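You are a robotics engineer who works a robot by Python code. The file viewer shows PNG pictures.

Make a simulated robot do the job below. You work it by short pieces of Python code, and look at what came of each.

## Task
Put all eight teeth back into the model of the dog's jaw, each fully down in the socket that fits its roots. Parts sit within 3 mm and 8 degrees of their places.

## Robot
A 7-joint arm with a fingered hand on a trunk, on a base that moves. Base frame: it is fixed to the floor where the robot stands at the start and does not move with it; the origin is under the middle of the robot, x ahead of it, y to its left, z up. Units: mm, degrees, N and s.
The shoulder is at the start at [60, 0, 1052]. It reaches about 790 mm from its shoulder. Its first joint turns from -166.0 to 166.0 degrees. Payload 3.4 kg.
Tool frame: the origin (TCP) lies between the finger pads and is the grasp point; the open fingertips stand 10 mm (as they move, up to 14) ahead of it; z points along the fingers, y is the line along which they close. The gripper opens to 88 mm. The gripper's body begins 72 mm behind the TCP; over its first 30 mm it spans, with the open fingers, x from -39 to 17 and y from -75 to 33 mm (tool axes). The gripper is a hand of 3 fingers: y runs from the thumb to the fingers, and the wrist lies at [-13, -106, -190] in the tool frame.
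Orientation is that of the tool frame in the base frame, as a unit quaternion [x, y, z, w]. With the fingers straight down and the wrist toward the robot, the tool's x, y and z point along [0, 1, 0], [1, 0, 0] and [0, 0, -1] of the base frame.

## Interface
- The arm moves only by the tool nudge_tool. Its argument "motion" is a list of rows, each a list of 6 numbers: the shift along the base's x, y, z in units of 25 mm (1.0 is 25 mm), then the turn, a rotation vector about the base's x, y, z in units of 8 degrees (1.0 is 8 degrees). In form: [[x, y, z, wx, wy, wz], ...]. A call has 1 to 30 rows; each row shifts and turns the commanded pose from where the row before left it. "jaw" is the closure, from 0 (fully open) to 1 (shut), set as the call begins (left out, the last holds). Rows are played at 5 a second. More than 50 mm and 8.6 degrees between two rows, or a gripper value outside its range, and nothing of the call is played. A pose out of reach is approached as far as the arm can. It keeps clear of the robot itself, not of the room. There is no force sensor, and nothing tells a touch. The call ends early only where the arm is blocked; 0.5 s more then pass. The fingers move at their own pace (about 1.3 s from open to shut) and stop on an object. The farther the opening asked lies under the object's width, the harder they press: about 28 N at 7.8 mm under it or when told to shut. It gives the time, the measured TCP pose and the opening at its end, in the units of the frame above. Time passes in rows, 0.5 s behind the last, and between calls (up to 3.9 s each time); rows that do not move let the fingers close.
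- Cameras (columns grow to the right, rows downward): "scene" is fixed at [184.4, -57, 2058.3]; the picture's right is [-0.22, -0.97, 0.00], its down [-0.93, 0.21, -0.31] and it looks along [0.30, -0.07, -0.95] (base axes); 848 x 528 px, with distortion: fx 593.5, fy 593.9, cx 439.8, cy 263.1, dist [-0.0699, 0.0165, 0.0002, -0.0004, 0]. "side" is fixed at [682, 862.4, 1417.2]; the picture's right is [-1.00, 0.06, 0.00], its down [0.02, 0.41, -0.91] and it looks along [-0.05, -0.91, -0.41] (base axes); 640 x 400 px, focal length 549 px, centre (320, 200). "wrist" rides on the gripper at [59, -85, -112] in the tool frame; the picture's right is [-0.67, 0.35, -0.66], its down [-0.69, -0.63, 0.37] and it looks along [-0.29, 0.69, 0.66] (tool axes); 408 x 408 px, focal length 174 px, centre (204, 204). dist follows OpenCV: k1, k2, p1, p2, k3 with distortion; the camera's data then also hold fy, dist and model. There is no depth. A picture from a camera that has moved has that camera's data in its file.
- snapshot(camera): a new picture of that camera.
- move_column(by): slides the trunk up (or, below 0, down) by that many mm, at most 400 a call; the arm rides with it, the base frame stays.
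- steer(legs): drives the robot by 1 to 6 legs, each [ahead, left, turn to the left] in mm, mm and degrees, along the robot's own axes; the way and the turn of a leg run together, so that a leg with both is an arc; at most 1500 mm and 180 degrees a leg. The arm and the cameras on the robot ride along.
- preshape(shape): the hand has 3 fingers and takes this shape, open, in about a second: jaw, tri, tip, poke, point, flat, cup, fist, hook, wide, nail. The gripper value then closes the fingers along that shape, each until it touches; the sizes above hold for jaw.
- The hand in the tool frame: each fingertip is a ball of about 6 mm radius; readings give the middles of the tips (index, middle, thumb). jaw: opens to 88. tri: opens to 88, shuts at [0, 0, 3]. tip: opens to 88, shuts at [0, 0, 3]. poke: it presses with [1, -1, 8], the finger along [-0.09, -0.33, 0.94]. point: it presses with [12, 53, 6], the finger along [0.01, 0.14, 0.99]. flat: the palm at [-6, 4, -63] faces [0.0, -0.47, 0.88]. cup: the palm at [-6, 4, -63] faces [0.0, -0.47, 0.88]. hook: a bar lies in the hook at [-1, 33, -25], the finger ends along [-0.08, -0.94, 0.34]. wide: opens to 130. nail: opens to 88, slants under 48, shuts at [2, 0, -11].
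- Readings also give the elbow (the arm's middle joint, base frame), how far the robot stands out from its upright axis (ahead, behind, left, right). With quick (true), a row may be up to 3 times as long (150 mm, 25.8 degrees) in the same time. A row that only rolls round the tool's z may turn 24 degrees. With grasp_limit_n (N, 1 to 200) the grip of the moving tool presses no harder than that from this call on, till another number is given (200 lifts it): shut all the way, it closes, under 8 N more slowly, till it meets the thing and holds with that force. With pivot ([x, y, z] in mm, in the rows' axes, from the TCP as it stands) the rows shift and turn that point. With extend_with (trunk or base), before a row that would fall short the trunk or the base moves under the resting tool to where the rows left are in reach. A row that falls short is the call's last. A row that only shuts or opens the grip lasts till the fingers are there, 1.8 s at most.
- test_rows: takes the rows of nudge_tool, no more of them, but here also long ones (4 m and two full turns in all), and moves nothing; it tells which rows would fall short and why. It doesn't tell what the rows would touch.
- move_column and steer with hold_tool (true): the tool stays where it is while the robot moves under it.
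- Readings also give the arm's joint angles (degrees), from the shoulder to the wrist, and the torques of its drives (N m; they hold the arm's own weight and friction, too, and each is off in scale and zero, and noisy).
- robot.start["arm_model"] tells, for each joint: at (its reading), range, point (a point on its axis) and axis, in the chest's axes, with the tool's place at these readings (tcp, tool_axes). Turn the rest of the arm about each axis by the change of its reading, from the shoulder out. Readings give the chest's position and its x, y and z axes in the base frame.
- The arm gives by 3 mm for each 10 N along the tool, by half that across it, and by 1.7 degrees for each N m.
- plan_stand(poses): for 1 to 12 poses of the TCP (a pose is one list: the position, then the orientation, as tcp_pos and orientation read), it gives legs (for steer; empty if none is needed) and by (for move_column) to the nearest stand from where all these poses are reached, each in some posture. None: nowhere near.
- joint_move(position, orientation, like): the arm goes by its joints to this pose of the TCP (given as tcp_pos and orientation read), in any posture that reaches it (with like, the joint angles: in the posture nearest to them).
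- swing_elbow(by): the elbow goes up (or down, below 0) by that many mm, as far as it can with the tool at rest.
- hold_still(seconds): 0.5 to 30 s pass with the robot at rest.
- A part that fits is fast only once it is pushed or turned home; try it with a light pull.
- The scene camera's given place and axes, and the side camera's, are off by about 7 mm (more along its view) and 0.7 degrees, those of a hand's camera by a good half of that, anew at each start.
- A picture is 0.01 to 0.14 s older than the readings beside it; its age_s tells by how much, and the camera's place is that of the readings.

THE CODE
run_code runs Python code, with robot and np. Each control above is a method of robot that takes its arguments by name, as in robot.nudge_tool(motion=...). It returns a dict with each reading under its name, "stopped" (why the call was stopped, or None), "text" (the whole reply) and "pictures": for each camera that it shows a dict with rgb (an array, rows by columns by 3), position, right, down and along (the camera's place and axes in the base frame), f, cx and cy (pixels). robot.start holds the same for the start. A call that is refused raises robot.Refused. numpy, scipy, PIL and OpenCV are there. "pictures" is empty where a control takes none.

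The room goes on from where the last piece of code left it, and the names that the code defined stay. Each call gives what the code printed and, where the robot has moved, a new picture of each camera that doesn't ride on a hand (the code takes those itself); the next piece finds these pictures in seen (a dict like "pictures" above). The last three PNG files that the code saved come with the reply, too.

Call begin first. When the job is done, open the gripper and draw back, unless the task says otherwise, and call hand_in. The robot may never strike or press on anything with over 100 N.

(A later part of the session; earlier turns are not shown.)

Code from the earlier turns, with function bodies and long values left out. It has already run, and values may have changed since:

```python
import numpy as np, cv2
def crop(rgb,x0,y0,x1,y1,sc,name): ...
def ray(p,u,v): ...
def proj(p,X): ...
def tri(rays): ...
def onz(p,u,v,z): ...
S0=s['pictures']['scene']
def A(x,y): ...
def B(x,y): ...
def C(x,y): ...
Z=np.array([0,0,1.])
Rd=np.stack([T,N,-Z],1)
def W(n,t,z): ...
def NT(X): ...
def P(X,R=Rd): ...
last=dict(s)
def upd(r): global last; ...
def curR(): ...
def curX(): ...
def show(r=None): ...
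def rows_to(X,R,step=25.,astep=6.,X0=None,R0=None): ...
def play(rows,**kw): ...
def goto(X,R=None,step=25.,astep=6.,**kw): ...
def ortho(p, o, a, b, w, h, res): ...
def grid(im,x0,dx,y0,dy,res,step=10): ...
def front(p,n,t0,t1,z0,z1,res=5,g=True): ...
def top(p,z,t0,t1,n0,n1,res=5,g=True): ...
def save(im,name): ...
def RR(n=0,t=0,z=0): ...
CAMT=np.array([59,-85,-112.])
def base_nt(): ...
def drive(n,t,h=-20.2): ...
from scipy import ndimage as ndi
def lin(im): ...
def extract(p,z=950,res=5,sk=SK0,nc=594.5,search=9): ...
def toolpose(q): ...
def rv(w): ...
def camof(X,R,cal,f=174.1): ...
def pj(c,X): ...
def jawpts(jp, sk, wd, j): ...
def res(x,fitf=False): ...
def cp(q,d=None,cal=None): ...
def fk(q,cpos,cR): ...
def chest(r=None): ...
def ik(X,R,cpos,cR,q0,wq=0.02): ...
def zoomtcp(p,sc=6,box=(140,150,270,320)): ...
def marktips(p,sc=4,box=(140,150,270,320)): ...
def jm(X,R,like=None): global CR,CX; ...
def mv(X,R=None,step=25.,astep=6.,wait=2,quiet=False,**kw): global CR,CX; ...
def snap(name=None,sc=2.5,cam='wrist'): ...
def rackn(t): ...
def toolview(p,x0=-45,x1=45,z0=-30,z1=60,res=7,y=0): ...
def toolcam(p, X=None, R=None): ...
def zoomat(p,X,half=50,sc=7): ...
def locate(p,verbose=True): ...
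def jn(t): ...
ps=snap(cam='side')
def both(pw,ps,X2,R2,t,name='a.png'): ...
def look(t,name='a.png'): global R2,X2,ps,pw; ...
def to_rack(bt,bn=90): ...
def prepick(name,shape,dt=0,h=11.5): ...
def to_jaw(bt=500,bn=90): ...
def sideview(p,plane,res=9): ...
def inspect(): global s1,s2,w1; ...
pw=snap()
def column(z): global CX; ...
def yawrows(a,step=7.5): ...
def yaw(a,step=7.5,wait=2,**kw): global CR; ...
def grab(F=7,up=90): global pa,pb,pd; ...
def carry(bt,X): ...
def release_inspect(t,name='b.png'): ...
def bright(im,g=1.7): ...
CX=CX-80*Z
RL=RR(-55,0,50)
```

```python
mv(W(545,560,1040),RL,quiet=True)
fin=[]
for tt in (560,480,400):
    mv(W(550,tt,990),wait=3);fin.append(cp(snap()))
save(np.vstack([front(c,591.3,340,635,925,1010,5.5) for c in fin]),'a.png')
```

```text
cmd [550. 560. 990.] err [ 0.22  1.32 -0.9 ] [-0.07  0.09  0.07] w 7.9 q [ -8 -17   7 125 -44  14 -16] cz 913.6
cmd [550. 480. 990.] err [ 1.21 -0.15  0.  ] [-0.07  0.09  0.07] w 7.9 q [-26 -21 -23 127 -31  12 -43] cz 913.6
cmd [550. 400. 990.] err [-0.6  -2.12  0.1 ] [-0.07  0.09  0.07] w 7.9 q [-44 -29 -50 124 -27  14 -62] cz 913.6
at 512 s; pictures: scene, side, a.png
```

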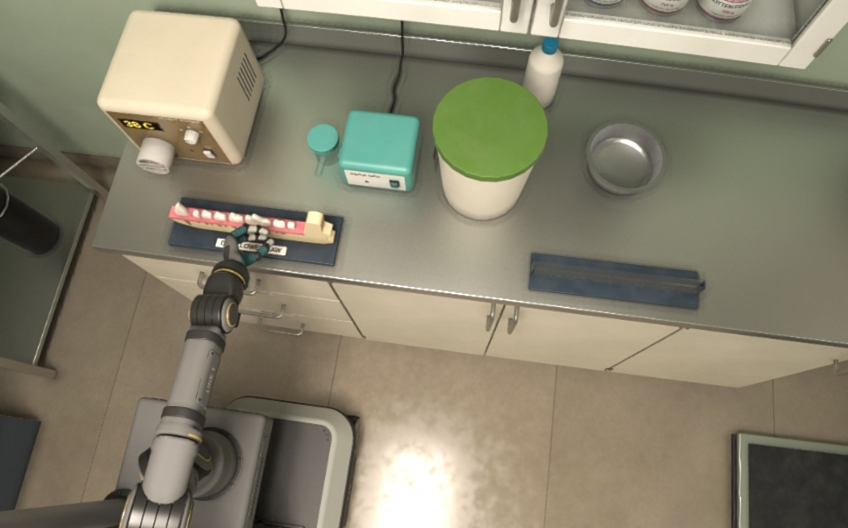

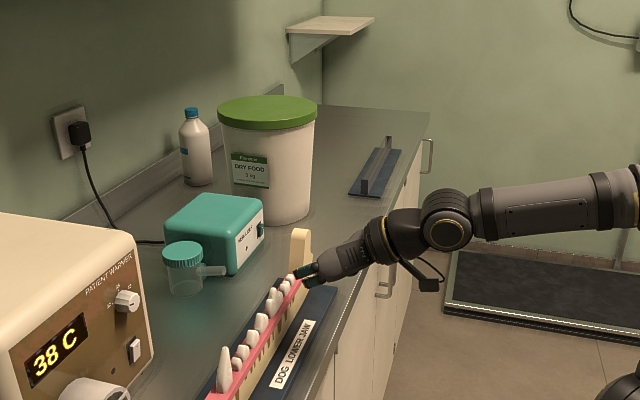

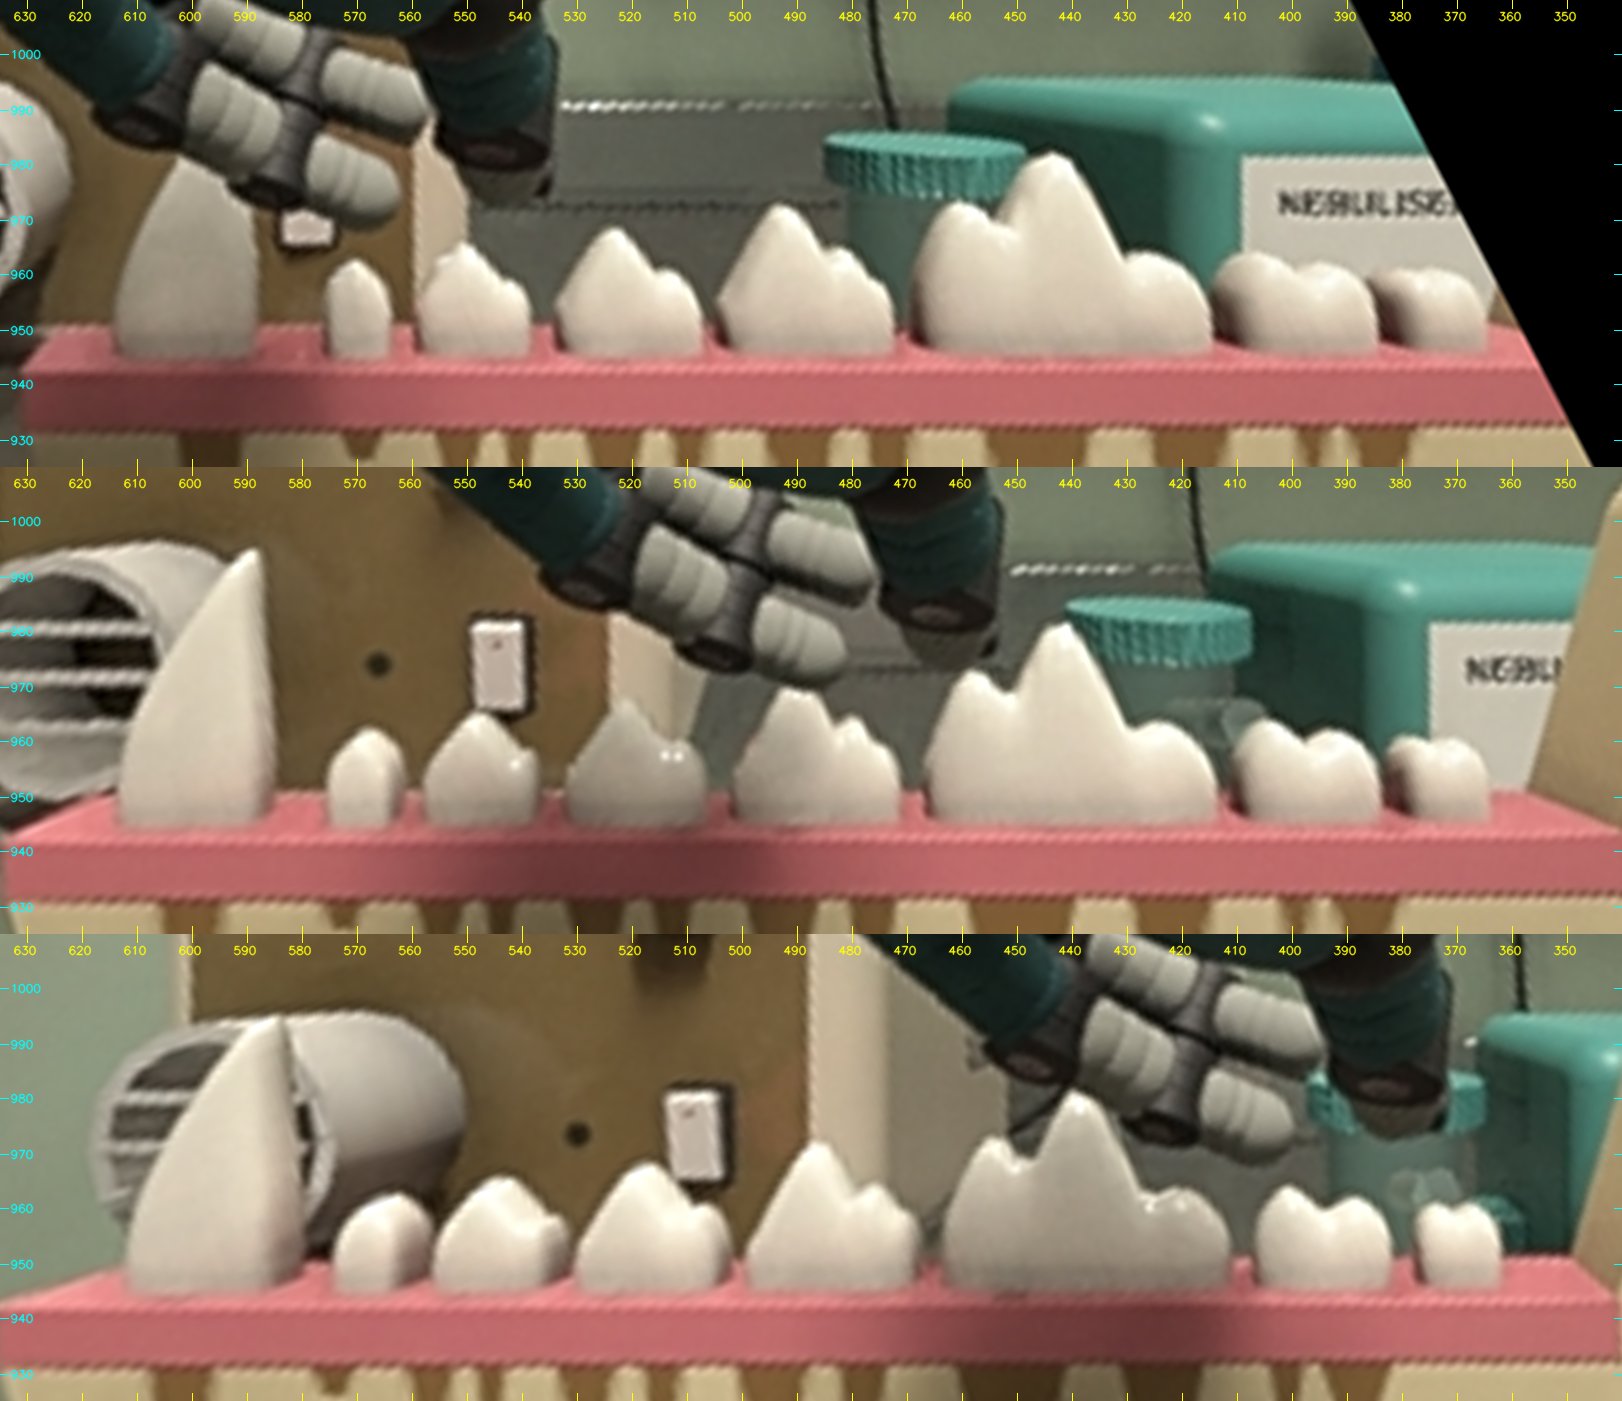

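```python
mv(W(540,480,1080),quiet=True)
mv(W(540,500,1100),Rd,quiet=True)
column(1000)
drive(100,480)
jm(W(580,520,1120),RR(0,15,0))
tv=[]
for tt in (520,430,375):
    z=1030 if tt>400 else 1050
    mv(W(622,tt,z),RR(0,25,0),wait=3);tv.append(cp(snap()));print(NT(tv[-1]['position']))
save(np.vstack([top(c,952,340,635,578,618,5.5) for c in tv]),'a.png')
save(np.hstack([top(tv[0],952,535,620,578,618,12),top(tv[2],952,355,410,578,618,12)]),'b.png')
```

```text
base (array([ 98.4 , 486.39]), -20.0)
cmd [ 622.  520. 1030.] err [-0.11  0.88  0.5 ] [-0.02  0.07 -0.17] w 7.9 q [-8 24 -7 69  2 76  2] cz 998.4
[ 595.04  576.39 1163.94]
cmd [ 622.  430. 1030.] err [0.76 0.2  1.2 ] [ 0.06 -0.01 -0.25] w 7.9 q [  3  25  -9  67   6  77 -11] cz 998.4
[ 595.16  486.51 1164.71]
cmd [ 622.  375. 1050.] err [-1.05 -2.15  0.4 ] [ 0.06 -0.01 -0.25] w 7.9 q [ 10  29 -10  57   8  83 -18] cz 998.4
[ 594.26  428.7  1184.01]
at 525 s; pictures: scene, side, a.png, b.png
```

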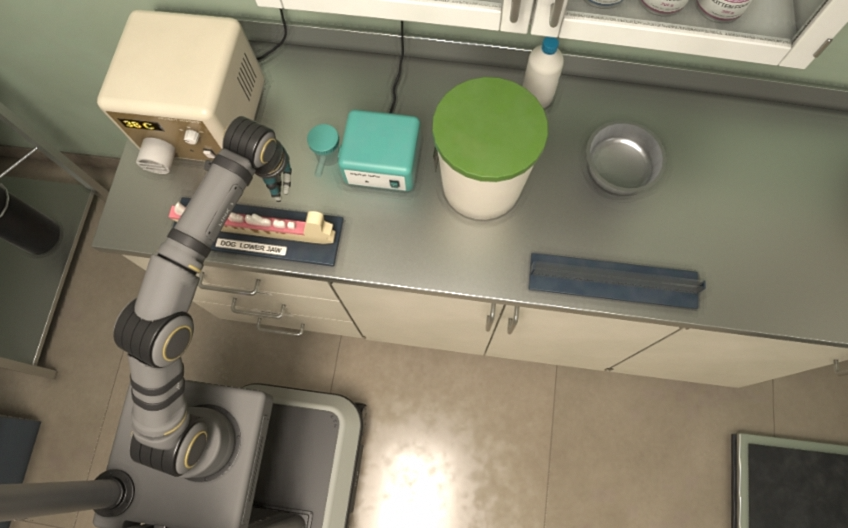

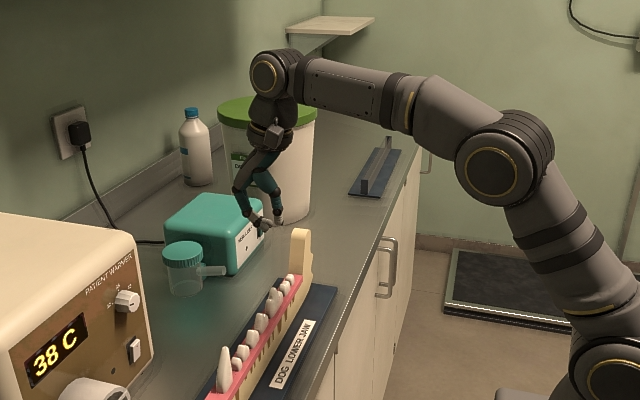

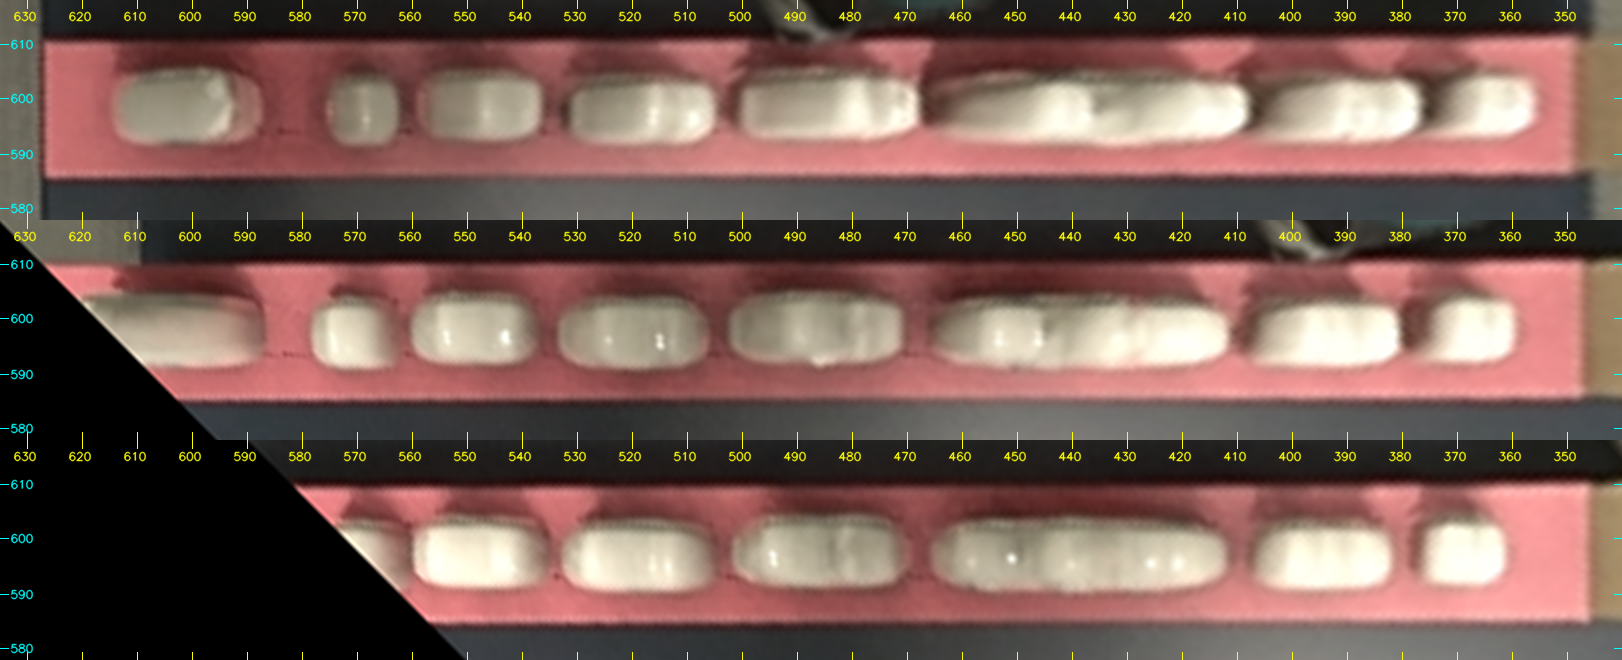

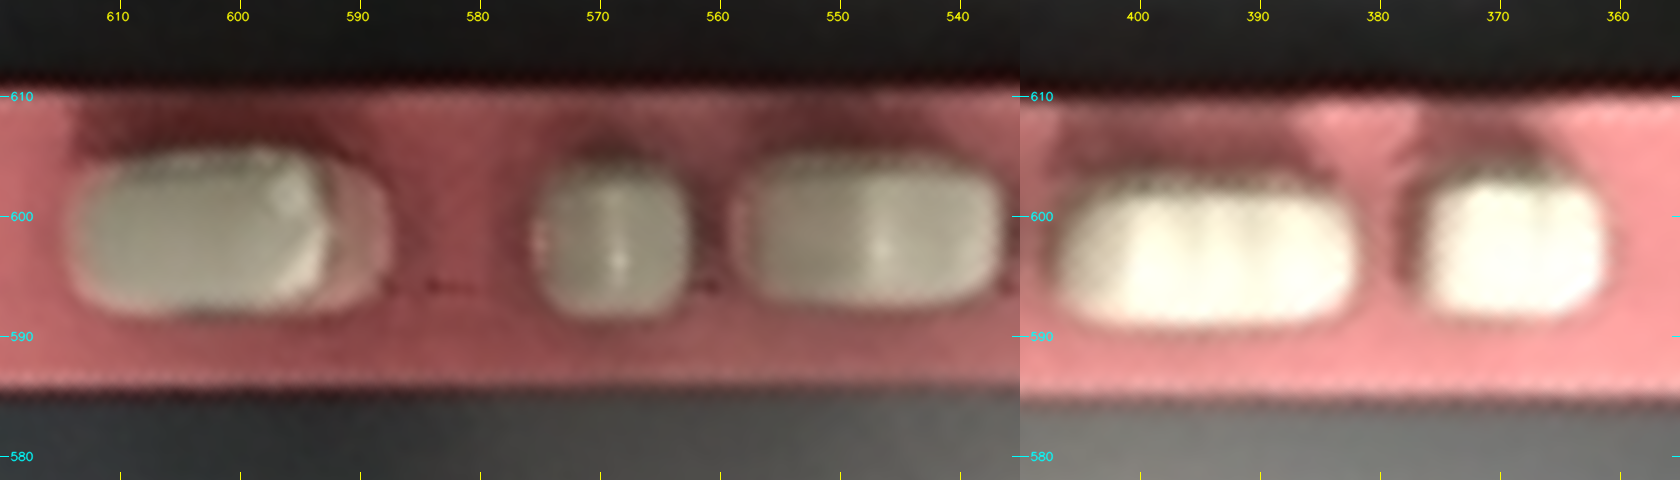

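```python
for X in ((628,485,1015),(628,510,1015)):
    mv(W(*X),RR(0,22,0),wait=3);tv.append(cp(snap()));print(NT(tv[-1]['position']))
ims=[]
for c in (tv[0],tv[1],tv[3],tv[4]):
    im=top(c,958,555,583,586,611,14,g=False).astype(float)
    g=im[...,1];g=np.clip((g-np.percentile(g,45))/(g.max()-np.percentile(g,45)),0,1)
    ims.append(np.vstack([bright(im,1.15),np.dstack([g**1.5*255]*3).astype(np.uint8)]))
    # direction of the shading bands on the crown's top
    G=ndi.gaussian_filter(im[...,1],5);gy,gx=np.gradient(G)
    m=(im[...,0]-im[...,1]<22);m=ndi.binary_opening(m,iterations=8);lab,k=ndi.label(m);m=lab==lab[175,196]
    ys,xs=np.nonzero(m);cy=ys.mean()
    m2=ndi.binary_erosion(m,iterations=12)&(np.abs(np.arange(m.shape[0])[:,None]-cy)<35)
    print('ridge turn %.1f'%np.degrees(0.5*np.arctan2(2*(gx*gy)[m2].sum(),(gx*gx-gy*gy)[m2].sum())))
save(np.hstack(ims),'a.png')
```

```text
cmd [ 628.  485. 1015.] err [ 0.38  0.01 -1.3 ] [0.12 0.12 0.02] w 7.9 q [-3 22 -7 74  4 69 -4] cz 998.4
[ 593.85  540.94 1145.61]
cmd [ 628.  510. 1015.] err [ 0.32 -1.68 -1.2 ] [0.09 0.04 0.19] w 7.9 q [-6 22 -7 74  3 69  0] cz 998.4
[ 593.84  564.07 1145.52]
ridge turn -2.1
ridge turn -4.4
ridge turn -7.1
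ridge turn -0.1
at 527 s; pictures: scene, side, a.png
```

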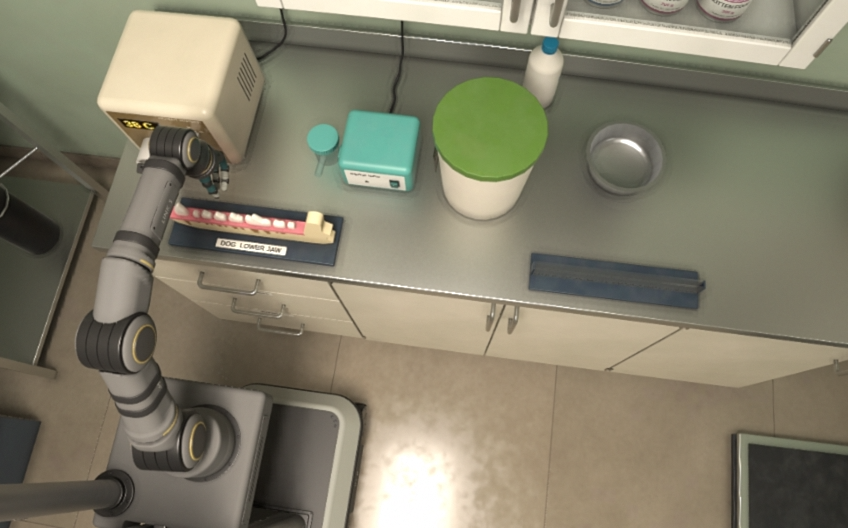

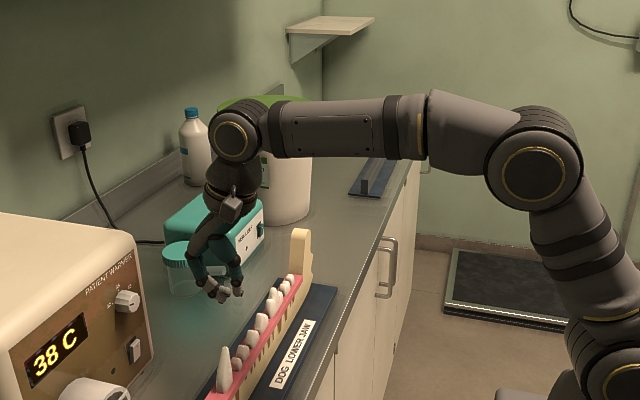

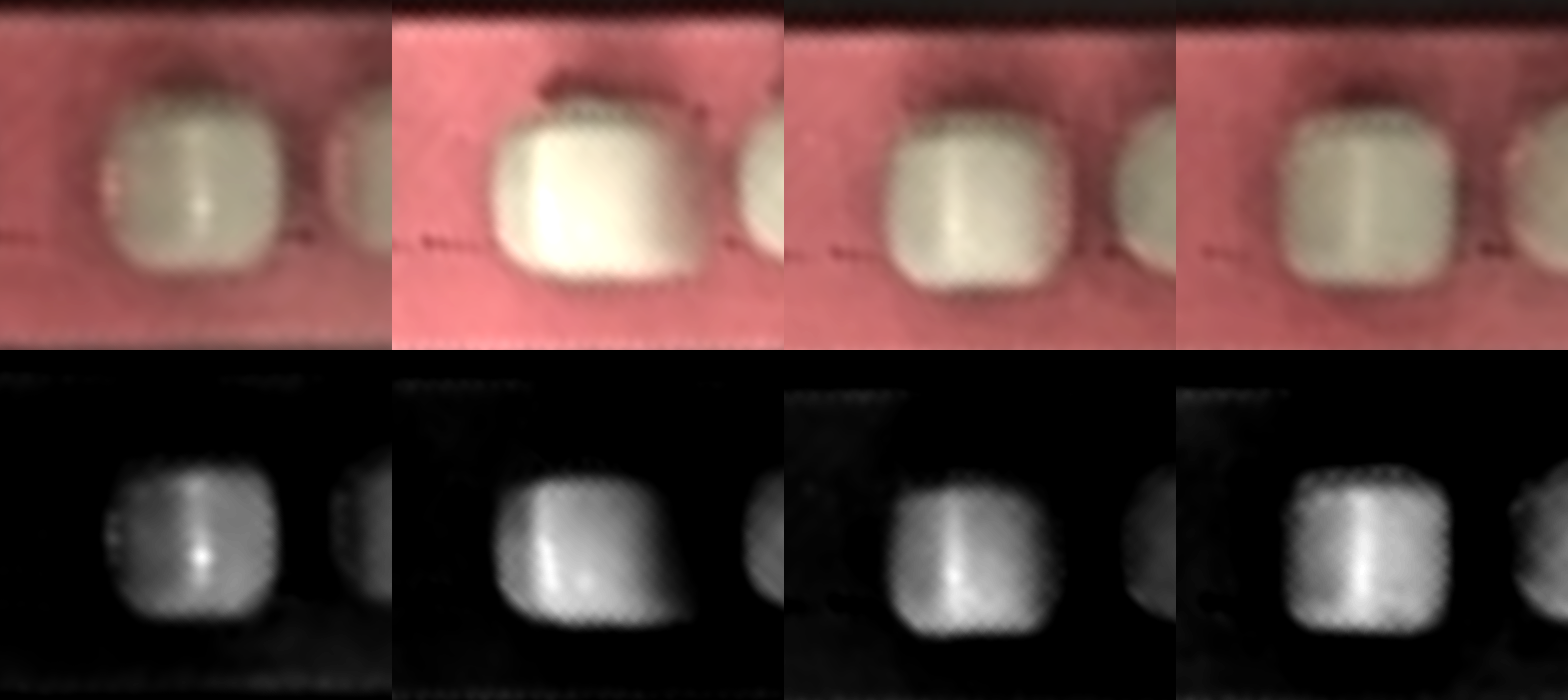

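```python
mv(W(600,500,1100),RR(0,10,0),quiet=True)
mv(W(480,440,1200),Rd,quiet=True,jaw=0.0)
drive(20,130)
r=upd(robot.hold_still(seconds=3));show()
e=snap(cam='scene');sd=snap(cam='side')
a=cv2.GaussianBlur(S0['rgb'],(3,3),0).astype(float);b=cv2.GaussianBlur(e['rgb'],(3,3),0).astype(float)
save(np.clip(np.abs(a-b*a[:150].mean()/b[:150].mean())*4,0,255).astype(np.uint8),'a.png')
crop(sd['rgb'],190,215,350,400,5,'b.png')
```

```text
base (array([ 24.16, 123.44]), -19.9)
t=536.6 ntz [ 404.2    84.46 1200.8 ] rot vs Rd [0.   0.   0.25] w 81.4 base [65.4, 107.6, -19.9] q [-3.1, -21.1, -11.5, 91.1, 1.2, 73.0, -8.7]
at 537 s; pictures: scene, side, a.png, b.png
```

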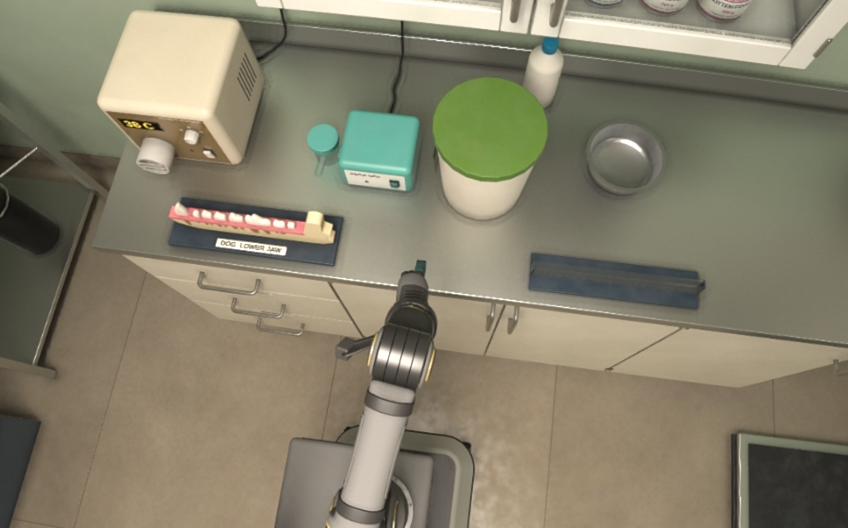

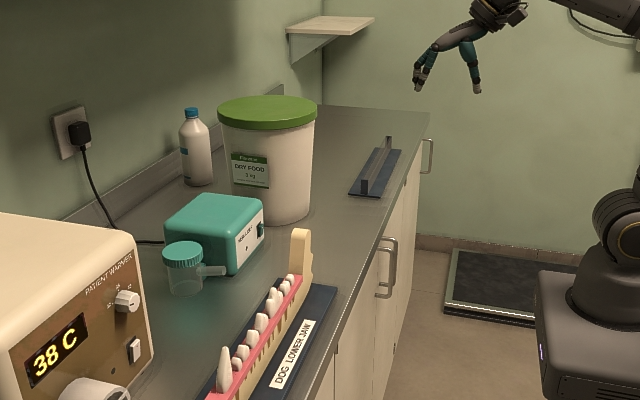

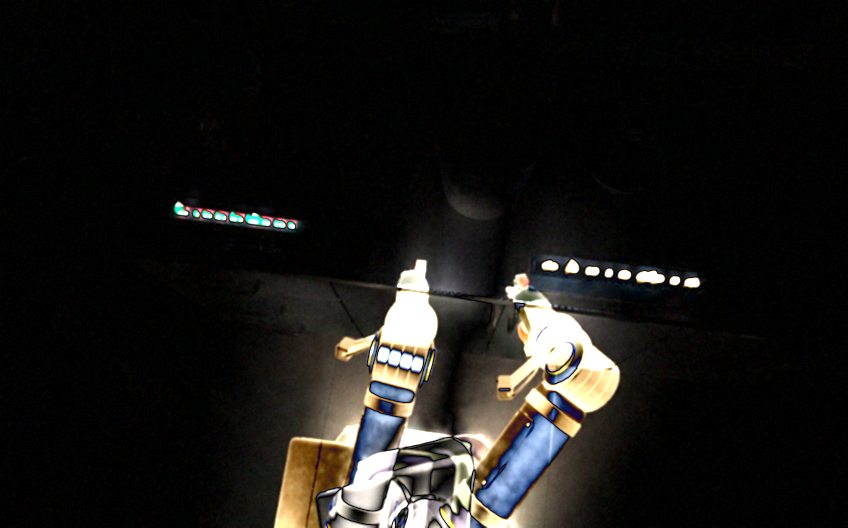

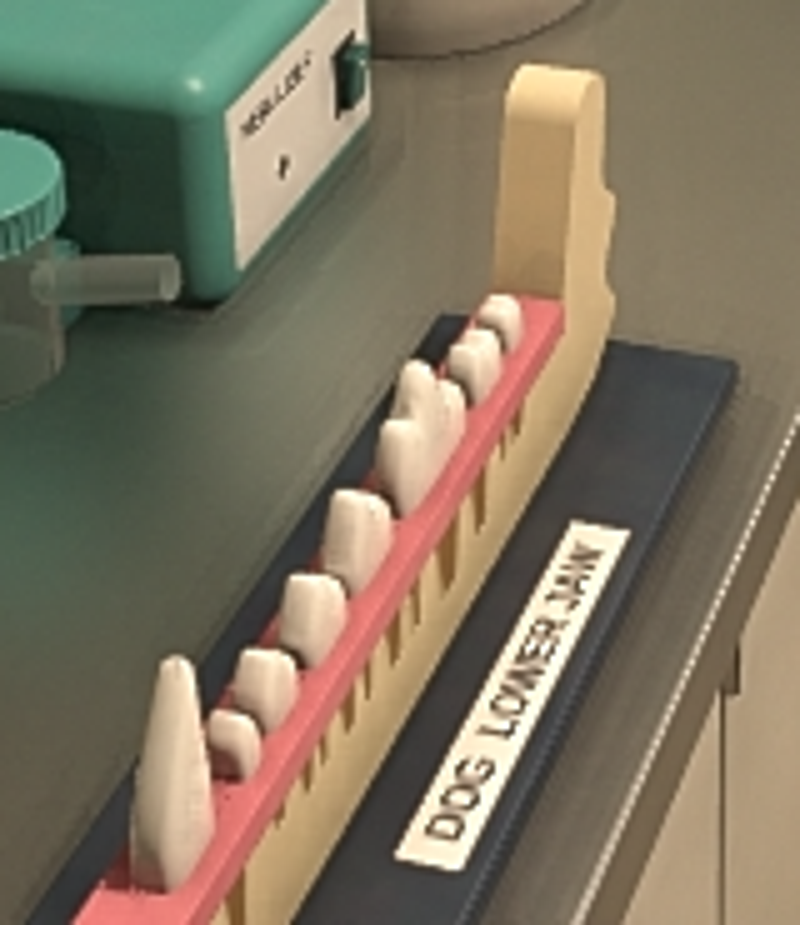

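Request:
hand_in()

```text
Handed in.
```

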